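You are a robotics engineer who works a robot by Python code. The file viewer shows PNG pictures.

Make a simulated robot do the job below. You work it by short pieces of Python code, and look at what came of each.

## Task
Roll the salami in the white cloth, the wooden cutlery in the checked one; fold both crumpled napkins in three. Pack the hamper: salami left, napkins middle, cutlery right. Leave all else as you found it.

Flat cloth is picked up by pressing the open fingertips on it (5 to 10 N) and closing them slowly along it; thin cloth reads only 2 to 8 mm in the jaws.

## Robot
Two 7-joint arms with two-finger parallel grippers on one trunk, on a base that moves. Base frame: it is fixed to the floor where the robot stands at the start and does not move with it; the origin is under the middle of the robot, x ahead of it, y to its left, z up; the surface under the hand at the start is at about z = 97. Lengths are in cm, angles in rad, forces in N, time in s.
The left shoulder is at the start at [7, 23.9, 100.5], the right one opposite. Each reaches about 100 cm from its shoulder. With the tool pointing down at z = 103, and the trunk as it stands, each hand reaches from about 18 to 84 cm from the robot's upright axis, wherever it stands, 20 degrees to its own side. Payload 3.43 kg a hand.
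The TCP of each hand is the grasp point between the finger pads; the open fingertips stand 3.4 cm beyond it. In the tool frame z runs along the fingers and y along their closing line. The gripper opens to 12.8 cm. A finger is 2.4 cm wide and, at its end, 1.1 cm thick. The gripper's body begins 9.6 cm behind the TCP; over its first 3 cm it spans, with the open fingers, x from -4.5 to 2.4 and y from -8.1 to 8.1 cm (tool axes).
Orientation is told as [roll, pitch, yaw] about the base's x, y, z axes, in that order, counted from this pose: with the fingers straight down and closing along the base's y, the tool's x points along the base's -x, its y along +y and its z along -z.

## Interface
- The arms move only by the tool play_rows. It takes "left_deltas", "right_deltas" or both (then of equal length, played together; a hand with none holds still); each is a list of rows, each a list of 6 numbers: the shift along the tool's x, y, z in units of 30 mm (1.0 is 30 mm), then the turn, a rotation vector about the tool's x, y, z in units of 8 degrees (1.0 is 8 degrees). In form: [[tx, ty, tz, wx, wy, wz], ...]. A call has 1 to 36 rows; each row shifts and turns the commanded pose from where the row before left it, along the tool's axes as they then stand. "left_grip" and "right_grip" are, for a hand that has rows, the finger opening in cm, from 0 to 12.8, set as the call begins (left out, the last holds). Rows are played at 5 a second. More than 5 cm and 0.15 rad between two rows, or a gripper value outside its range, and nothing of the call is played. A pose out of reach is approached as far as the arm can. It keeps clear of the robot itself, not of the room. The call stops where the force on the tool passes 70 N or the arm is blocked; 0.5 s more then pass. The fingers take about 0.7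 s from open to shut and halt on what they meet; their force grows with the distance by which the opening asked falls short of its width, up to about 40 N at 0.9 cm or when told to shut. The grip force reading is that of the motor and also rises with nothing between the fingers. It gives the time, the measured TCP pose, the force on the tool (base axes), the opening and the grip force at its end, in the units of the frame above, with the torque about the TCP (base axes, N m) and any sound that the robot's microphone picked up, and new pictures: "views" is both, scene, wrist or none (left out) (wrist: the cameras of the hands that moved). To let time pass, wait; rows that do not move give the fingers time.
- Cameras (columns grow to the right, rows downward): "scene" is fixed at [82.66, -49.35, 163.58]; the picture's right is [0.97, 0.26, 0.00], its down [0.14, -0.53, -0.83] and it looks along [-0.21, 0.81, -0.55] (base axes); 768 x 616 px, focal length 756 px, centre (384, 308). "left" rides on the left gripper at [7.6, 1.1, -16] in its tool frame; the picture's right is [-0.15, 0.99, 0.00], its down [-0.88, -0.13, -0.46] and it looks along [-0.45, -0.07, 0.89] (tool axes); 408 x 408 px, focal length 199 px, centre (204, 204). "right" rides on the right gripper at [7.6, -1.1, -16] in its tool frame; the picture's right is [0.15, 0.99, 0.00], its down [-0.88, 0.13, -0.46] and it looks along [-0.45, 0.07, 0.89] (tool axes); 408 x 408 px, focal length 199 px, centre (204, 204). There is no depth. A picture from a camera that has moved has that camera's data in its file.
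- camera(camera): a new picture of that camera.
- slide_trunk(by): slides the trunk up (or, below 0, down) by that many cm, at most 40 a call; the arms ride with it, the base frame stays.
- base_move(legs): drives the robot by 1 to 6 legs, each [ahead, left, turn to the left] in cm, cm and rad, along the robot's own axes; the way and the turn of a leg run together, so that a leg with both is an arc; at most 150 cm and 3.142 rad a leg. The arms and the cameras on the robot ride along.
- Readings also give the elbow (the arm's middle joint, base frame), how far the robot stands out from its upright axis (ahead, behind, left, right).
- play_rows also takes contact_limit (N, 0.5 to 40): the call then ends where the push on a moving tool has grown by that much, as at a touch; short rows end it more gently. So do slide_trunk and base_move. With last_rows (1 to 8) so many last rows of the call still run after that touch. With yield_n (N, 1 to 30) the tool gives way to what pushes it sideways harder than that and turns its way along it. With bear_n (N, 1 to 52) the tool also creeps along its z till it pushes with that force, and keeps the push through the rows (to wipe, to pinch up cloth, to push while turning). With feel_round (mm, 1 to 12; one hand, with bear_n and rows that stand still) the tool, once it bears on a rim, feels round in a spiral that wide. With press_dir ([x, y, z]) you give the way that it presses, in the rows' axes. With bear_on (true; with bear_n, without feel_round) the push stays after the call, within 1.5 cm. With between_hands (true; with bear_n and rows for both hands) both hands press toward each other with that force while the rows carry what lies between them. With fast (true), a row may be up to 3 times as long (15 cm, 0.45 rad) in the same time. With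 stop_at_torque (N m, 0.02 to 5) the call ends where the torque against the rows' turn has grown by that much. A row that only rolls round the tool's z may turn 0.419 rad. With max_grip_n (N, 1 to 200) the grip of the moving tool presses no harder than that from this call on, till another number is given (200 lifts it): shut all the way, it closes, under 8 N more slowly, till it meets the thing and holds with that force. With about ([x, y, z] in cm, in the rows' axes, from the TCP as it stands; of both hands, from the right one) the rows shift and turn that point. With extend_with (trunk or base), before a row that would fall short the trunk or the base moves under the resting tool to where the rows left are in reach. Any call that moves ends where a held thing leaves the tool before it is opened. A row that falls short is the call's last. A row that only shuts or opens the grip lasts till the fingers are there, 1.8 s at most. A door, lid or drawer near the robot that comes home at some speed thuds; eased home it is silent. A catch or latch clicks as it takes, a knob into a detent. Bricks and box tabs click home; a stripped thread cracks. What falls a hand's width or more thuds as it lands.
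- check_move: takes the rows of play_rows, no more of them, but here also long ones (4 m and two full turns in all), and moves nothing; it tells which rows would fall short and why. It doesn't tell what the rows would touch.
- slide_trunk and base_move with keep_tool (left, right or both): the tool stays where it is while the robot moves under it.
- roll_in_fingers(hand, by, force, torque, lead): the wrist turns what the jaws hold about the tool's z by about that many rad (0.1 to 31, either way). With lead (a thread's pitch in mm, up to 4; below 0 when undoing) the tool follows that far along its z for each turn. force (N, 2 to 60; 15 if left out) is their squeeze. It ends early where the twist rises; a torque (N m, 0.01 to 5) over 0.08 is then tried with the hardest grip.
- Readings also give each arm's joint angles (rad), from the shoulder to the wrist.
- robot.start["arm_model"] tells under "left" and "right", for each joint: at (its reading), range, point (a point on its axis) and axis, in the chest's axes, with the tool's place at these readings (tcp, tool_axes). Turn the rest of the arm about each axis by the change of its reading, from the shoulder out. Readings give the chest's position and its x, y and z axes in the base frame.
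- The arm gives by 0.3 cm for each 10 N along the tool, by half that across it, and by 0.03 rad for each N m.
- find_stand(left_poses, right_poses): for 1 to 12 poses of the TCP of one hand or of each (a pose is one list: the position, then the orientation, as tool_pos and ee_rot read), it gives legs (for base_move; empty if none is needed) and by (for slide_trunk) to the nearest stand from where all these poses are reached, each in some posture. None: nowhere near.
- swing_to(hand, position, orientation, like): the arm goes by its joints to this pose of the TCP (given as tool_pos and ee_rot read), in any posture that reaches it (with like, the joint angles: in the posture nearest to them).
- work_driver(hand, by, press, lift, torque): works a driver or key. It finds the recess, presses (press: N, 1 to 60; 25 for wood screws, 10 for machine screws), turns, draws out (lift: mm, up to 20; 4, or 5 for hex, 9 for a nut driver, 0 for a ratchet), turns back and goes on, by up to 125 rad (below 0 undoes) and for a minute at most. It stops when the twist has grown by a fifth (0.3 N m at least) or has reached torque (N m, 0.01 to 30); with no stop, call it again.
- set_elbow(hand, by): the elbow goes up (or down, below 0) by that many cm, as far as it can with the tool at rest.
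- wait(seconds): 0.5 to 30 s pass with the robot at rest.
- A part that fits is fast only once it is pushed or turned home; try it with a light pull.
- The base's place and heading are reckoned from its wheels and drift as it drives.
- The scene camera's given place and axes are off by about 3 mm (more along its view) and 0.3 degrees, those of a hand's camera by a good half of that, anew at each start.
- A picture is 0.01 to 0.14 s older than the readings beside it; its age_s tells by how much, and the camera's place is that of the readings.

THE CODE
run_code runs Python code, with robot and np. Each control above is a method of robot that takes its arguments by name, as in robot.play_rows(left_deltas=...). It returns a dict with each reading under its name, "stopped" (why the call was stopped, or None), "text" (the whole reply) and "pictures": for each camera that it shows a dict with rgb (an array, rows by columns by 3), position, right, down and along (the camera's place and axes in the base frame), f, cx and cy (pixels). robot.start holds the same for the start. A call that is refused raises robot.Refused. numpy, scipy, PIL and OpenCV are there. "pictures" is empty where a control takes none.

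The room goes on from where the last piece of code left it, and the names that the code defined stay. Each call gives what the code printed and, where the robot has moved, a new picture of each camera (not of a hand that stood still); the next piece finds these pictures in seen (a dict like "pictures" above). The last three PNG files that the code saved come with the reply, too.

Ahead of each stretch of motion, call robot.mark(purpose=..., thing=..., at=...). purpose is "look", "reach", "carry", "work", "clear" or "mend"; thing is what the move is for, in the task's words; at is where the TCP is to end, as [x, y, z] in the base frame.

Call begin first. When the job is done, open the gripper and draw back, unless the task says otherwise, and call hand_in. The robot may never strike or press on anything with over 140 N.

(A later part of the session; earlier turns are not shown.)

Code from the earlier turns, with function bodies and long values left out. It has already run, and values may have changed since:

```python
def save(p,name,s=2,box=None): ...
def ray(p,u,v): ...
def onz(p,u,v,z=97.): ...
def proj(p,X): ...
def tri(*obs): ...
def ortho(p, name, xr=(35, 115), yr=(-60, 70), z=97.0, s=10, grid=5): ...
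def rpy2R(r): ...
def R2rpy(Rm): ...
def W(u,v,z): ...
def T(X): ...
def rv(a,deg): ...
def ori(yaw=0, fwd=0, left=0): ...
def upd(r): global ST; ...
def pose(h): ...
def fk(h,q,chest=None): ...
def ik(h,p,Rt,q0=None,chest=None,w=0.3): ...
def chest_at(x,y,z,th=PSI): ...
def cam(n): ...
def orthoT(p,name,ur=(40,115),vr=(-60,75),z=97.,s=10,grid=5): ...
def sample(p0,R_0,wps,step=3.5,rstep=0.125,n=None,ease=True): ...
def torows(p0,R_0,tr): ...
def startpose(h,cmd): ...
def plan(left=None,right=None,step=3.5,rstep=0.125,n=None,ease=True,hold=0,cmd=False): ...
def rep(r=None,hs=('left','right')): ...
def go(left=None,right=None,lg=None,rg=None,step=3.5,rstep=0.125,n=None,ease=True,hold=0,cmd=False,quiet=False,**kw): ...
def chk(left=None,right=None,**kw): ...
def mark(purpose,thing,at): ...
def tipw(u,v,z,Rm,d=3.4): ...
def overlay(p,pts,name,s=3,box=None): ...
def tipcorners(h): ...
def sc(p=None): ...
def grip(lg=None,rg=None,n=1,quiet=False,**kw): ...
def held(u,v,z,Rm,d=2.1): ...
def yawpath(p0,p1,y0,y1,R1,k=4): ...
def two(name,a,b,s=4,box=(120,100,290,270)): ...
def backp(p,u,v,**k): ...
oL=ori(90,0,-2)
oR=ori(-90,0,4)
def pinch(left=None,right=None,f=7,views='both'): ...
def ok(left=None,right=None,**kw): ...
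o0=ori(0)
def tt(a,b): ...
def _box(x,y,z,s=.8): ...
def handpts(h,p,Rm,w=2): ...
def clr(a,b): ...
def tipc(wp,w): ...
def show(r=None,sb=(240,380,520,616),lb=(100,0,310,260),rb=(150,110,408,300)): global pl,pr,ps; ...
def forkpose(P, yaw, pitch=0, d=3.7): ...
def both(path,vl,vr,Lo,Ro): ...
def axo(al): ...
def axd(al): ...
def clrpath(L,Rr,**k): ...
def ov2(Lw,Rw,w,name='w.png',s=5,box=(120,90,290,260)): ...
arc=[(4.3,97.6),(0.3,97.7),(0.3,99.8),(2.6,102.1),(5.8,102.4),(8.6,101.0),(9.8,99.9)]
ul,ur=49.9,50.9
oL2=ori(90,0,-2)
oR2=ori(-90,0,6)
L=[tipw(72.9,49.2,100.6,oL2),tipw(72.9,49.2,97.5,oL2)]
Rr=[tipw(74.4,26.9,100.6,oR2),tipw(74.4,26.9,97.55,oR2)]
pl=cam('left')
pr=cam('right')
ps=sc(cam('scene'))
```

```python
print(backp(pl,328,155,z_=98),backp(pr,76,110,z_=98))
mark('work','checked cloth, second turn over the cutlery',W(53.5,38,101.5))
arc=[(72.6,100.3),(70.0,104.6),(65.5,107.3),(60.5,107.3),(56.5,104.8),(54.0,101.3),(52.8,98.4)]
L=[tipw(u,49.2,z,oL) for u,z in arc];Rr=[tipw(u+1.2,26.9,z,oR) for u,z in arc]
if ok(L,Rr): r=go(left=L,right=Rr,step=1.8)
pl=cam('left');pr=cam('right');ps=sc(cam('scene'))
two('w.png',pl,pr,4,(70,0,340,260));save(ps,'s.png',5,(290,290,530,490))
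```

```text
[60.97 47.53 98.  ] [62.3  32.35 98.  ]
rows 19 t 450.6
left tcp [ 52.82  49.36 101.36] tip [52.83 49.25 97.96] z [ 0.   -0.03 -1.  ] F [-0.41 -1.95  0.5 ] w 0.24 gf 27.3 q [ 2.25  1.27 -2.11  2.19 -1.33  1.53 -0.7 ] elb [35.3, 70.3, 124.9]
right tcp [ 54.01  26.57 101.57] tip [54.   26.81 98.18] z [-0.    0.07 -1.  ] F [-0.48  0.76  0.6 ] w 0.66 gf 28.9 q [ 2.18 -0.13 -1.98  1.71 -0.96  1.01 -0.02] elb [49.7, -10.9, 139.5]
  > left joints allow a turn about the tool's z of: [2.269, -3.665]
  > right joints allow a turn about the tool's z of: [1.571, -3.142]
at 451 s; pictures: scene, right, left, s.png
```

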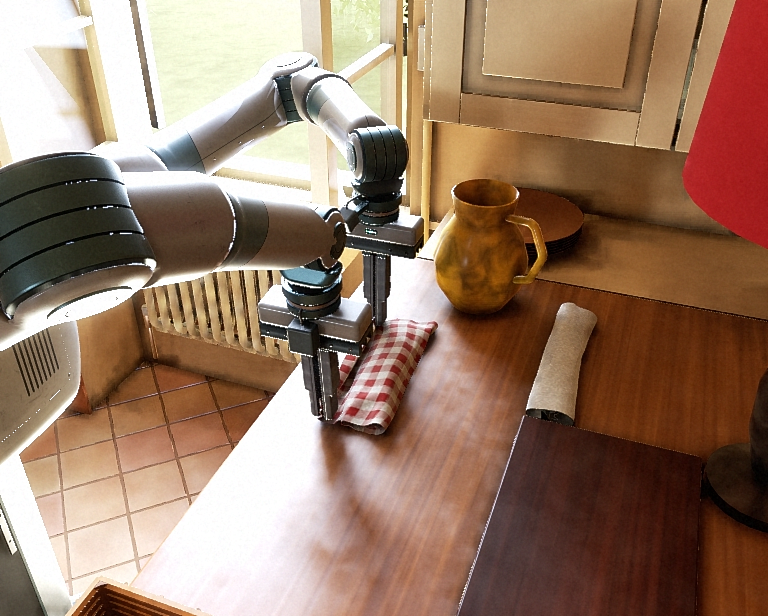

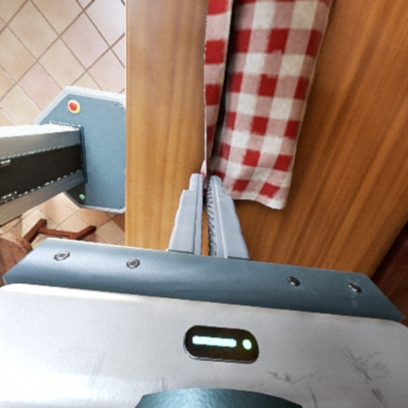

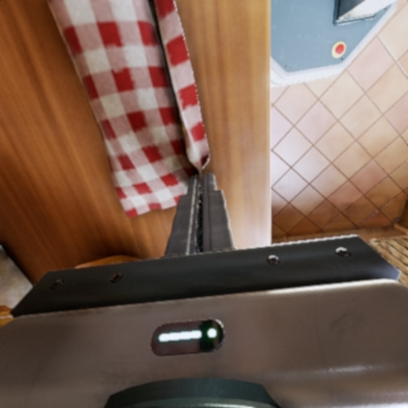

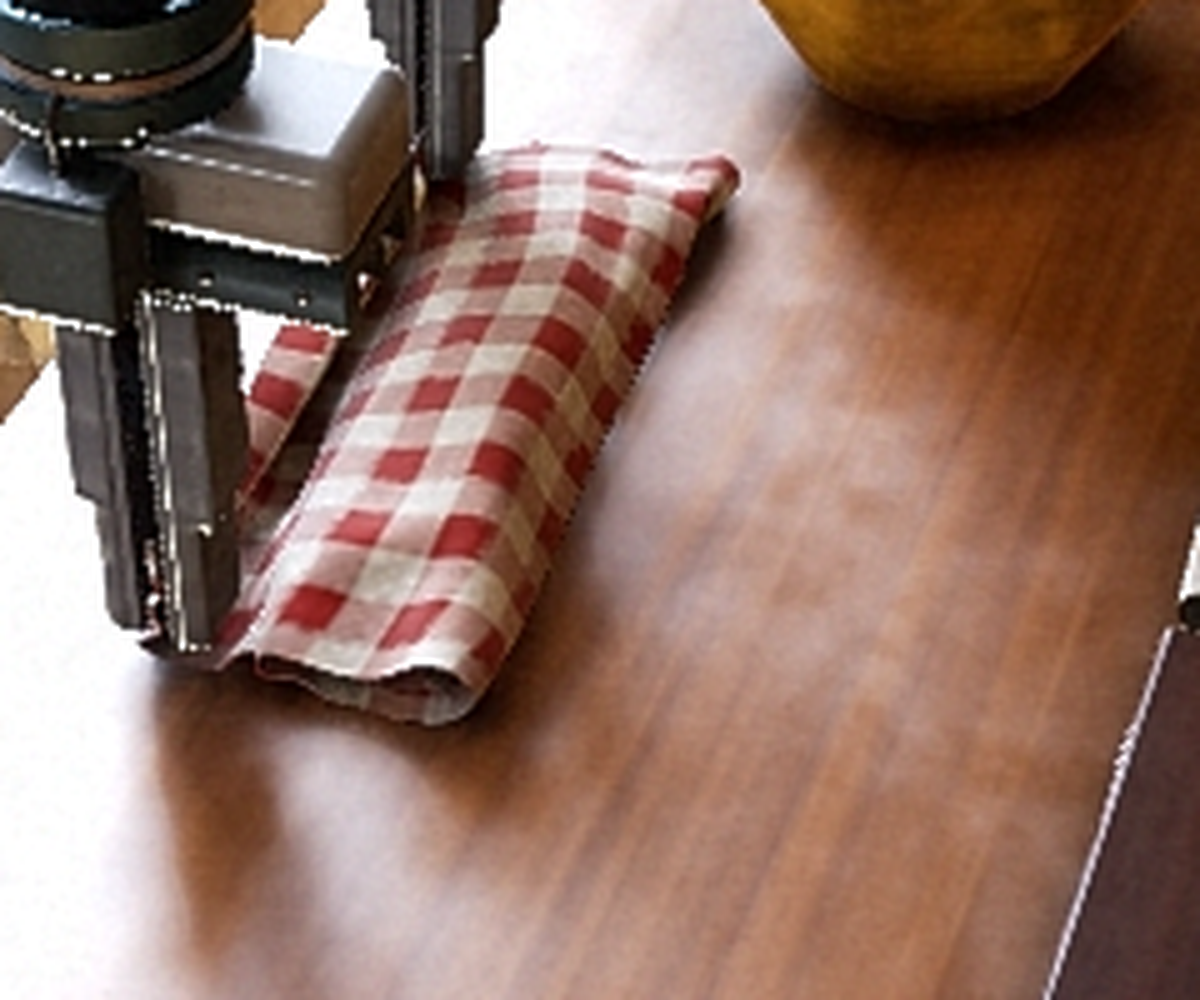

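```python
r=grip(lg=1.4,rg=1.7,n=2,quiet=True)
mark('clear','tail of the checked cloth',W(50,38,103))
L=[tipw(50.3,49.2,97.9,oL)+(1.3,),tipw(49.3,49.2,100.5,oL)+(2,)];Rr=[tipw(51.5,26.8,98.0,oR)+(1.3,),tipw(50.5,26.6,100.6,oR)+(2,)]
if ok(L,Rr): r=go(left=L,right=Rr,quiet=True)
pl=cam('left');pr=cam('right');ps=sc(cam('scene'))
orthoT(pl,'l.png',(46,68),(20,56),97.6,30,2)
orthoT(pr,'r.png',(46,68),(20,56),97.6,30,2)
save(ps,'s.png',5,(290,290,530,490))
```

```text
at 454 s; pictures: scene, right, left, l.png, r.png, s.png
```

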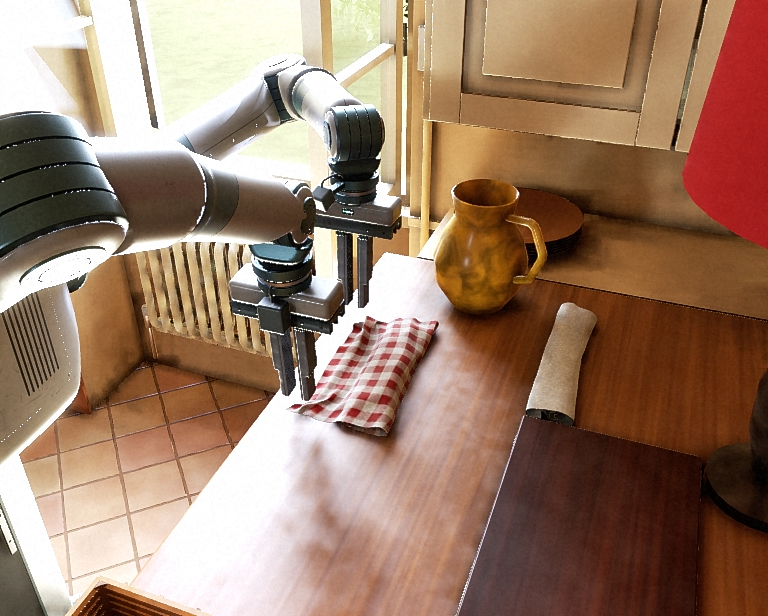

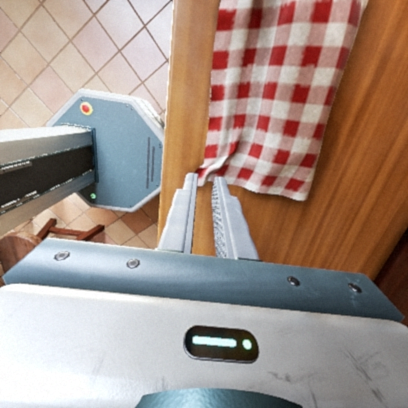

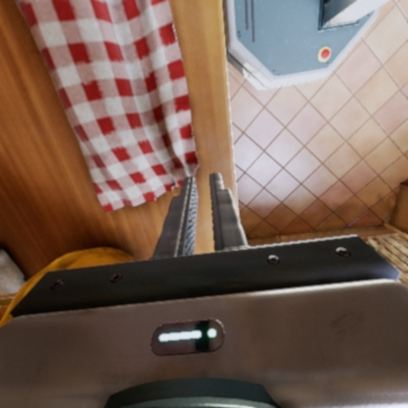

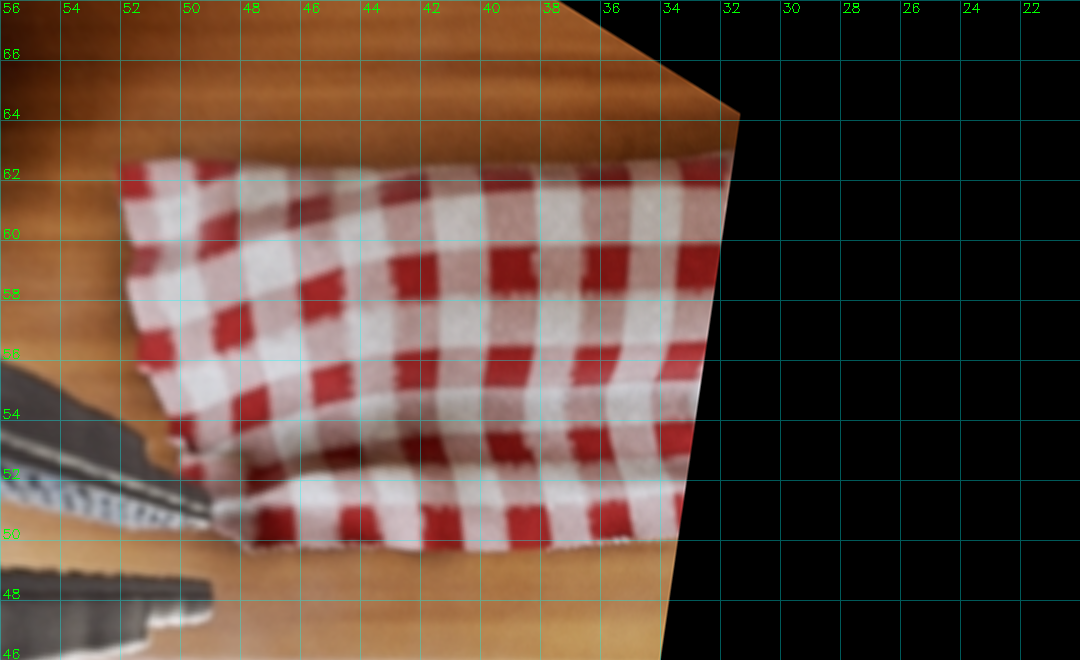

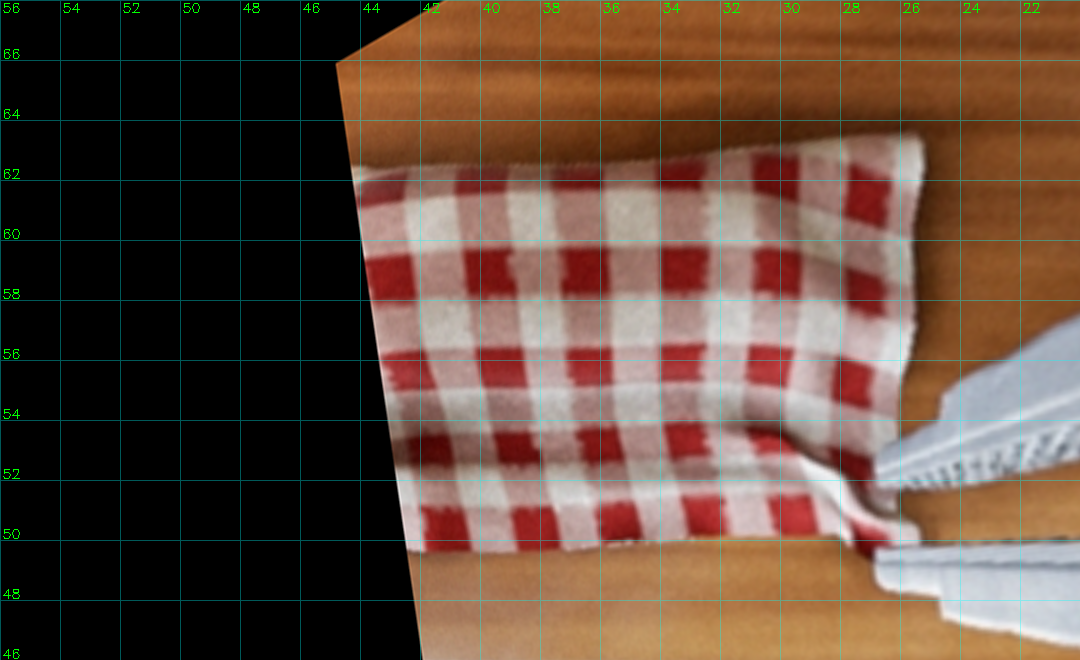

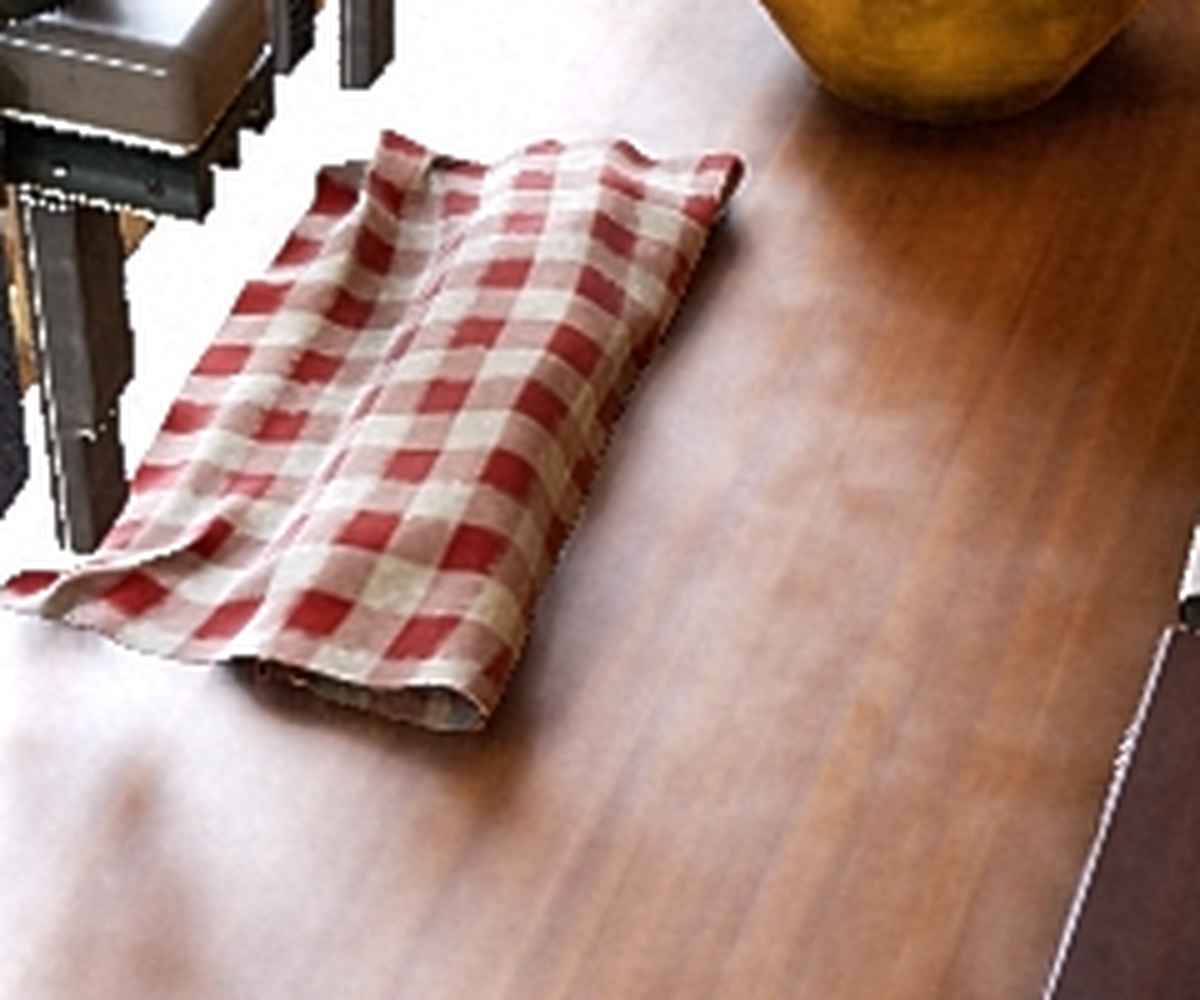

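```python
mark('reach','empty end of the cutlery roll',tipw(58.8,26.25,97.2,o0)[0])
Rr=[tipw(52,25,102.5,ori(-70,0,3)),tipw(57.5,25.7,102.5,ori(-15)),tipw(58.8,26.25,100,o0)]
print([round(clr(pose('left'),w),1) for w in Rr])
if ok(None,Rr): r=go(right=Rr,rg=2.4)
pl=cam('left');pr=cam('right');ps=sc(cam('scene'))
overlay(pr,tipc(tipw(58.8,26.25,97.6,o0),2.4),'r.png',7,(130,90,330,260))
```

```text
[np.float64(4.9), np.float64(8.3), np.float64(7.5)]
rows 15 t 457.3
right tcp [ 58.79  26.3  103.39] tip [58.79 26.32 99.99] z [ 0.    0.01 -1.  ] F [0.17 0.32 0.5 ] w 2.36 gf 0.0 q [ 1.97 -0.09 -1.76  1.53 -1.17  1.37 -1.59] elb [53.5, -12.8, 132.3]
  > right joints allow a turn about the tool's z of: [3.316, -1.396]
at 457 s; pictures: scene, right, r.png
```

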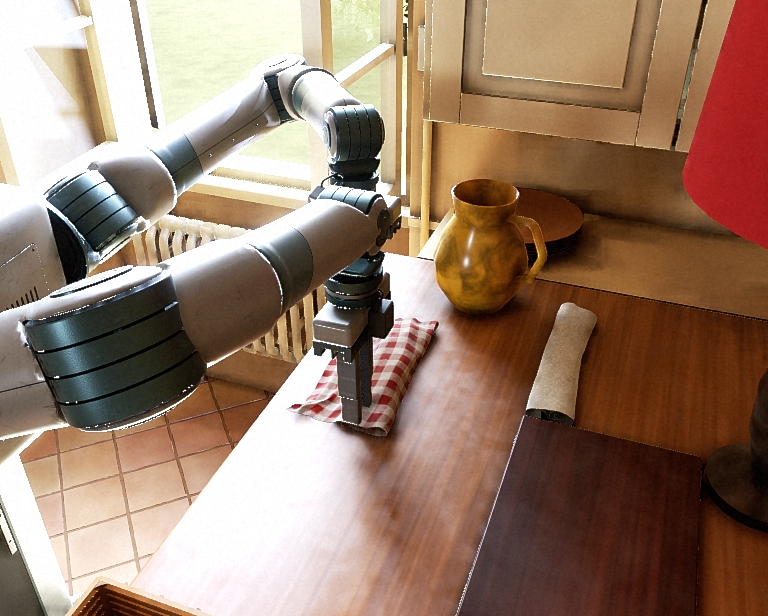

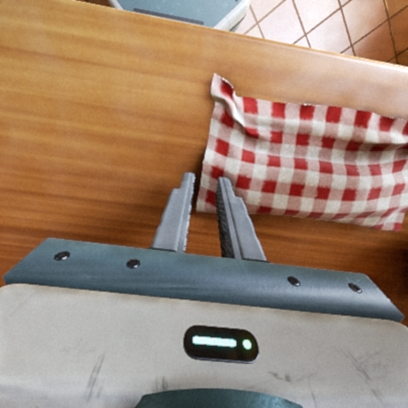

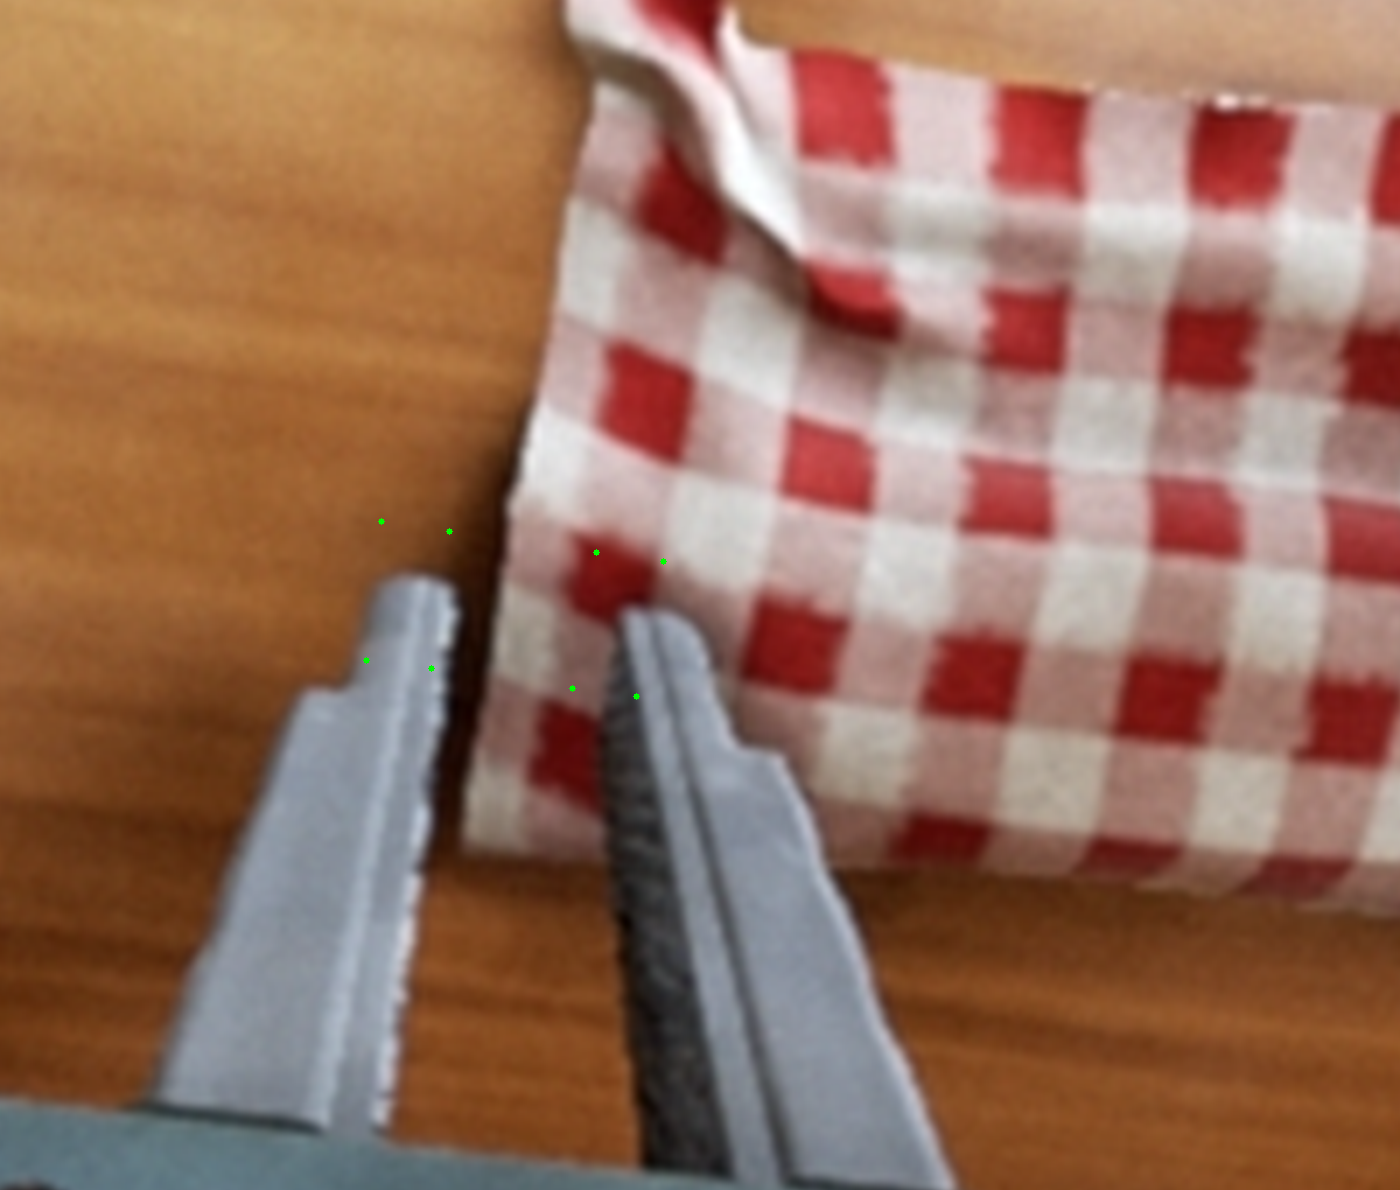

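```python
r=go(right=[tipw(58.7,26.7,99.2,o0),tipw(58.7,26.7,97.6,o0)],step=.8,contact_limit=6)
pr=cam('right');ps=sc(cam('scene'))
save(pr,'r.png',7,(130,90,330,260));save(ps,'s.png',7,(290,340,450,460))
```

```text
rows 5 t 458.9
right tcp [ 58.66  26.66 101.  ] tip [58.67 26.65 97.6 ] z [ 0. -0. -1.] F [-0.42  0.16  1.6 ] w 2.36 gf 0.1 q [ 1.94 -0.11 -1.78  1.53 -1.2   1.35 -1.58] elb [53.9, -12.1, 131.1]
  > right joints allow a turn about the tool's z of: [3.316, -1.396]
at 459 s; pictures: scene, right, r.png, s.png
```

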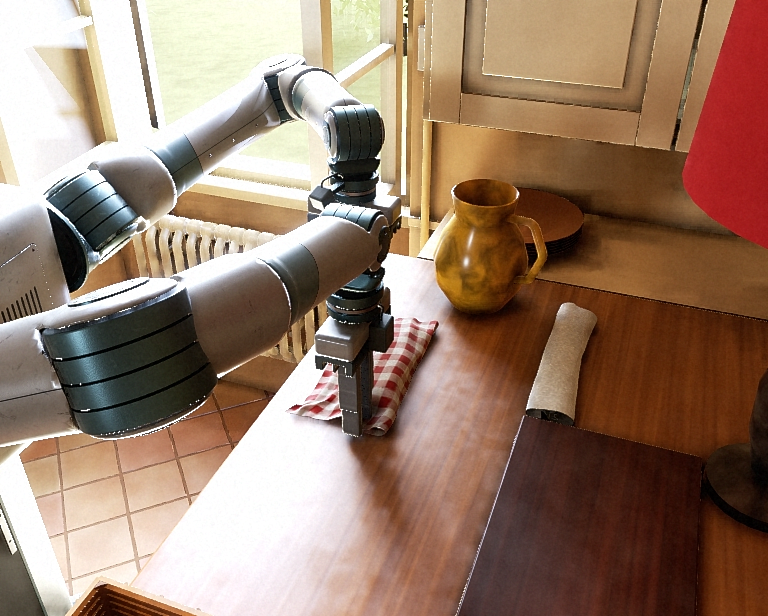

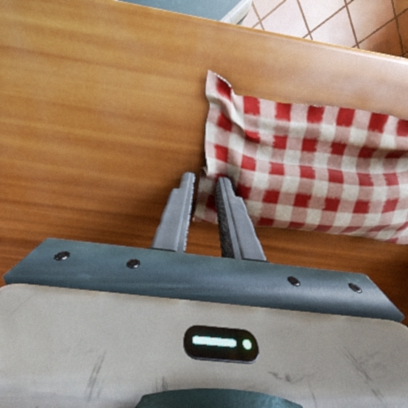

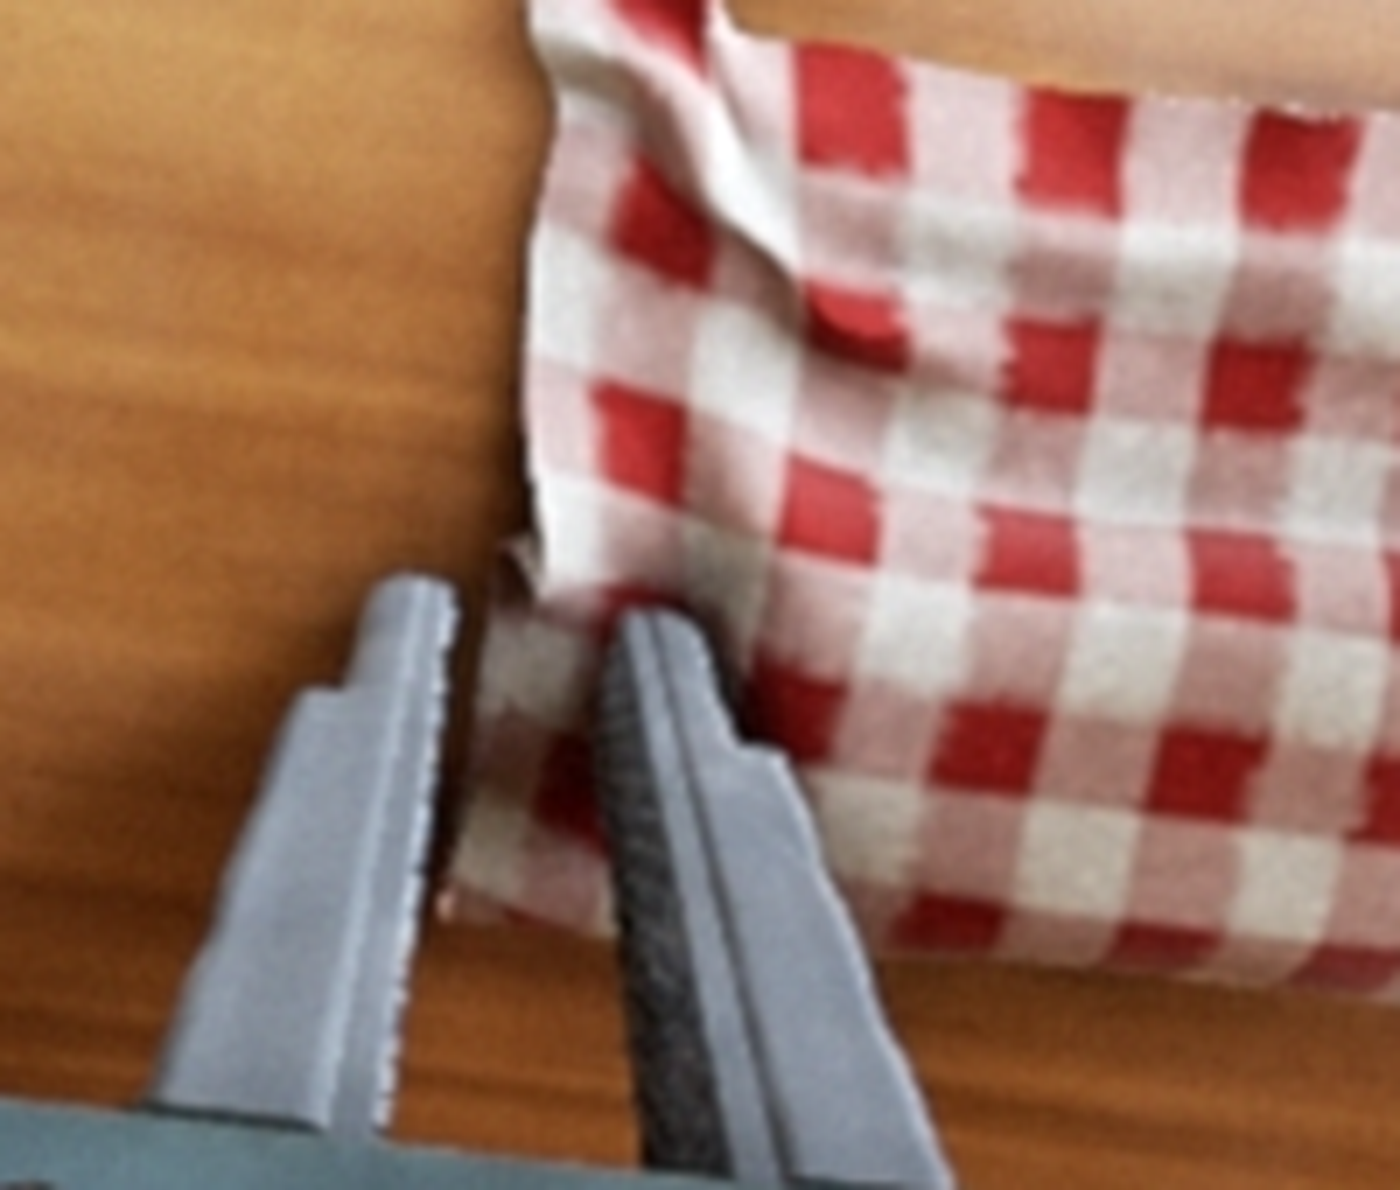

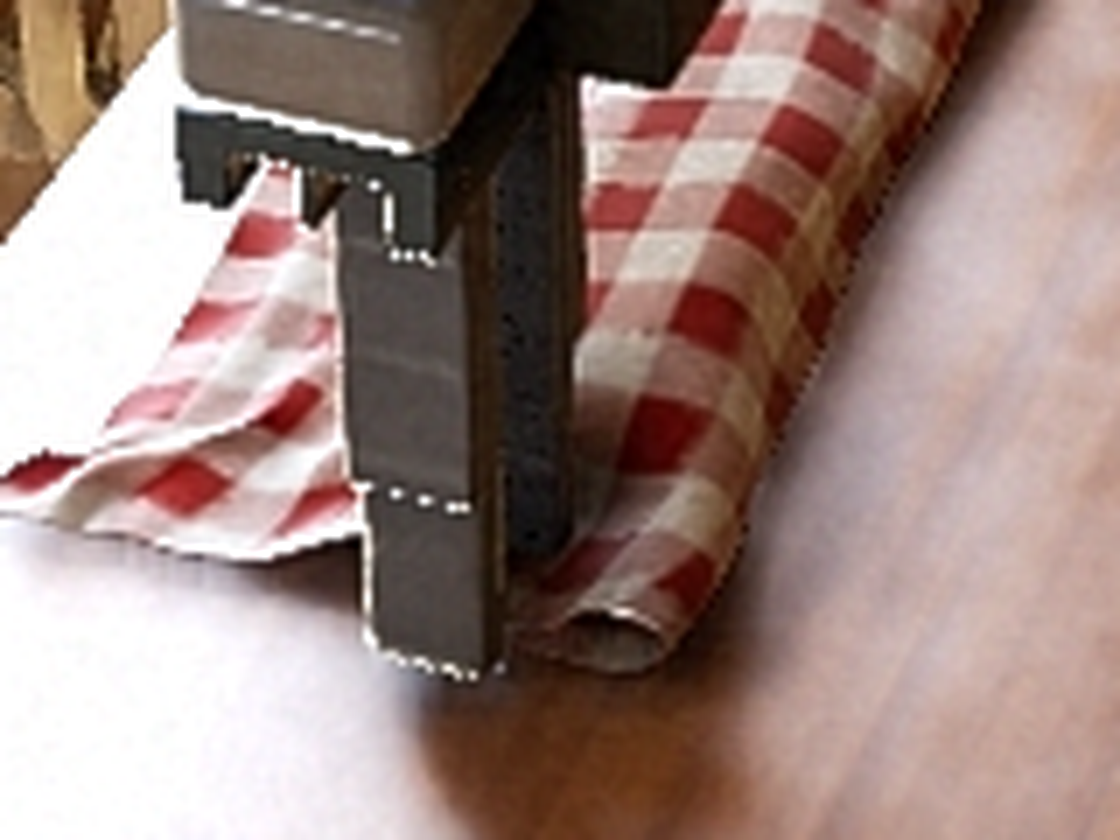

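```python
r=upd(robot.play_rows(right_deltas=[[0.]*6]*4,bear_n=6));rep(None,['right'])
r=grip(rg=0,n=6,max_grip_n=25,bear_n=6)
pr=cam('right');ps=sc(cam('scene'));pl=cam('left')
save(pr,'r.png',7,(130,90,330,260));save(ps,'s.png',7,(290,340,450,460))
```

```text
right tcp [ 58.65  26.67 100.68] tip [58.66 26.66 97.28] z [ 0. -0. -1.] F [0.26 0.43 3.  ] w 2.36 gf 0.1 q [ 1.93 -0.11 -1.78  1.54 -1.2   1.34 -1.58] elb [54.0, -12.1, 130.9]
right tcp [ 58.69  26.69 100.72] tip [58.68 26.69 97.32] z [-0. -0. -1.] F [-1.28  0.78  6.  ] w 0.17 gf 24.8 q [ 1.93 -0.11 -1.78  1.53 -1.2   1.35 -1.58] elb [54.1, -12.1, 130.7]
  > left_mean force: [0.01, -0.62, -0.68]
  > right_mean force: [-1.14, 0.96, 6.06]
  > right joints allow a turn about the tool's z of: [3.316, -1.396]
at 462 s; pictures: scene, right, r.png, s.png
```

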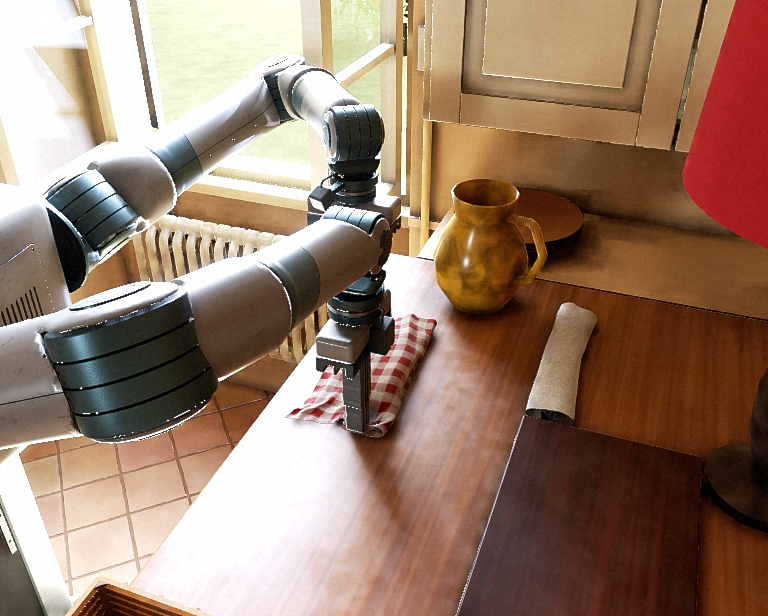

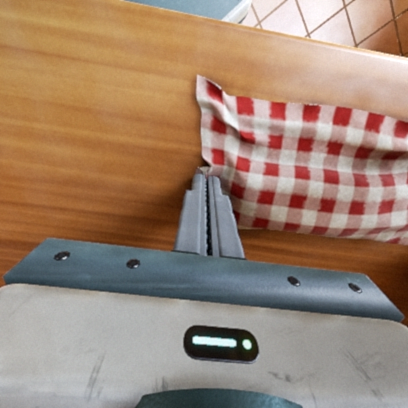

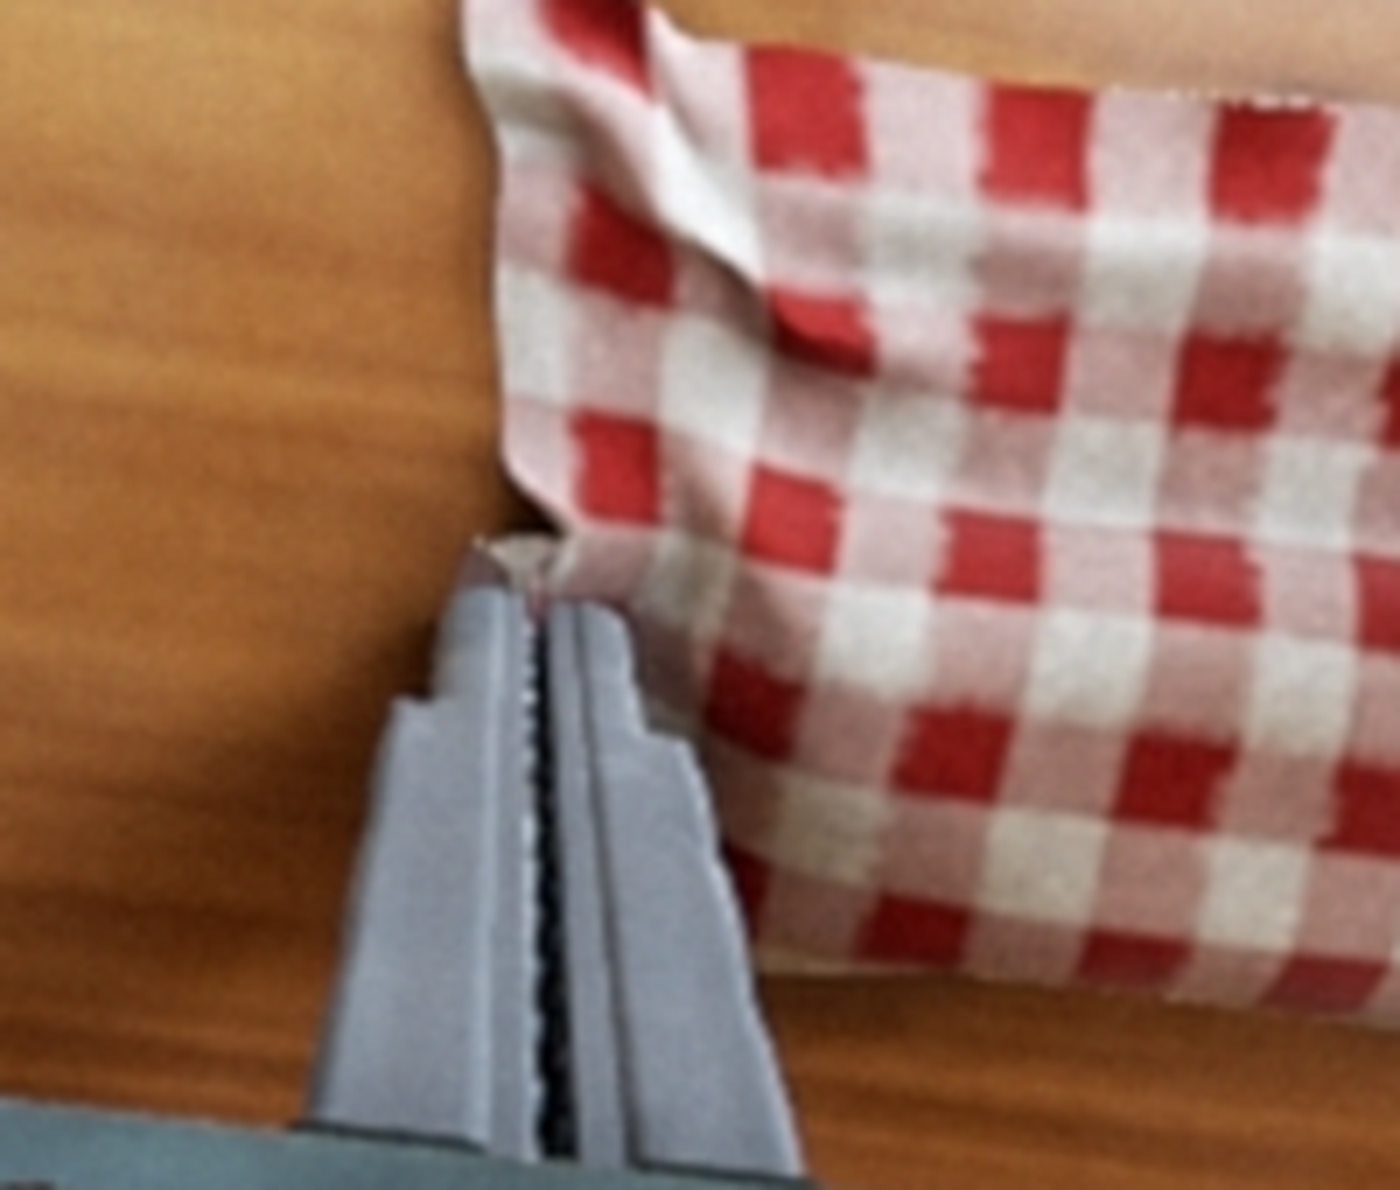

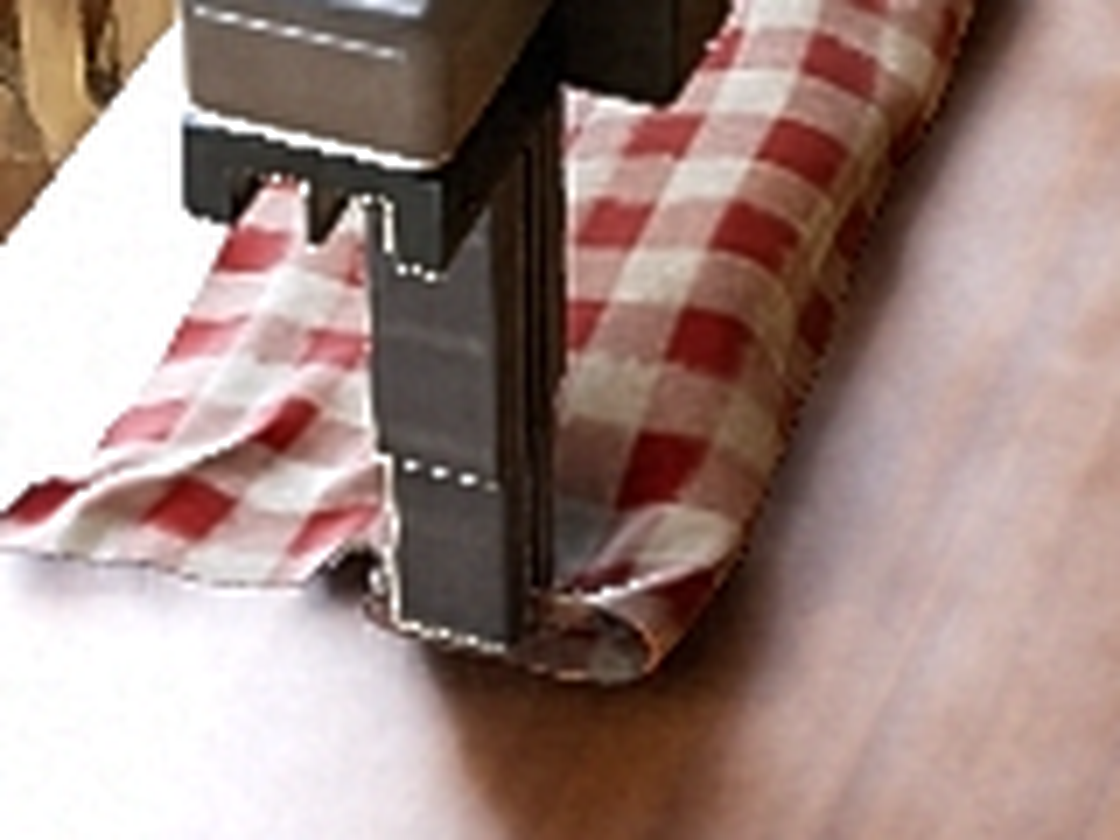

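```python
mark('carry','cutlery roll',tipw(58.7,8.5,98,o0)[0])
r=go(right=[tipw(58.7,26.5,99.8,o0)],step=1)
pr=cam('right');ps=sc(cam('scene'));pl=cam('left')
save(pr,'r.png',7,(130,90,330,260));save(ps,'s.png',12,(320,385,410,450));save(pl,'l.png',4,(0,0,260,260))
```

```text
rows 4 t 463.4
right tcp [ 58.72  26.5  102.99] tip [58.71 26.5  99.59] z [-0. -0. -1.] F [-0.19 -0.12  1.  ] w 0.17 gf 24.1 q [ 1.96 -0.1  -1.75  1.52 -1.17  1.38 -1.59] elb [53.7, -12.4, 131.9]
  > right joints allow a turn about the tool's z of: [3.316, -1.396]
at 463 s; pictures: scene, right, r.png, s.png, l.png
```

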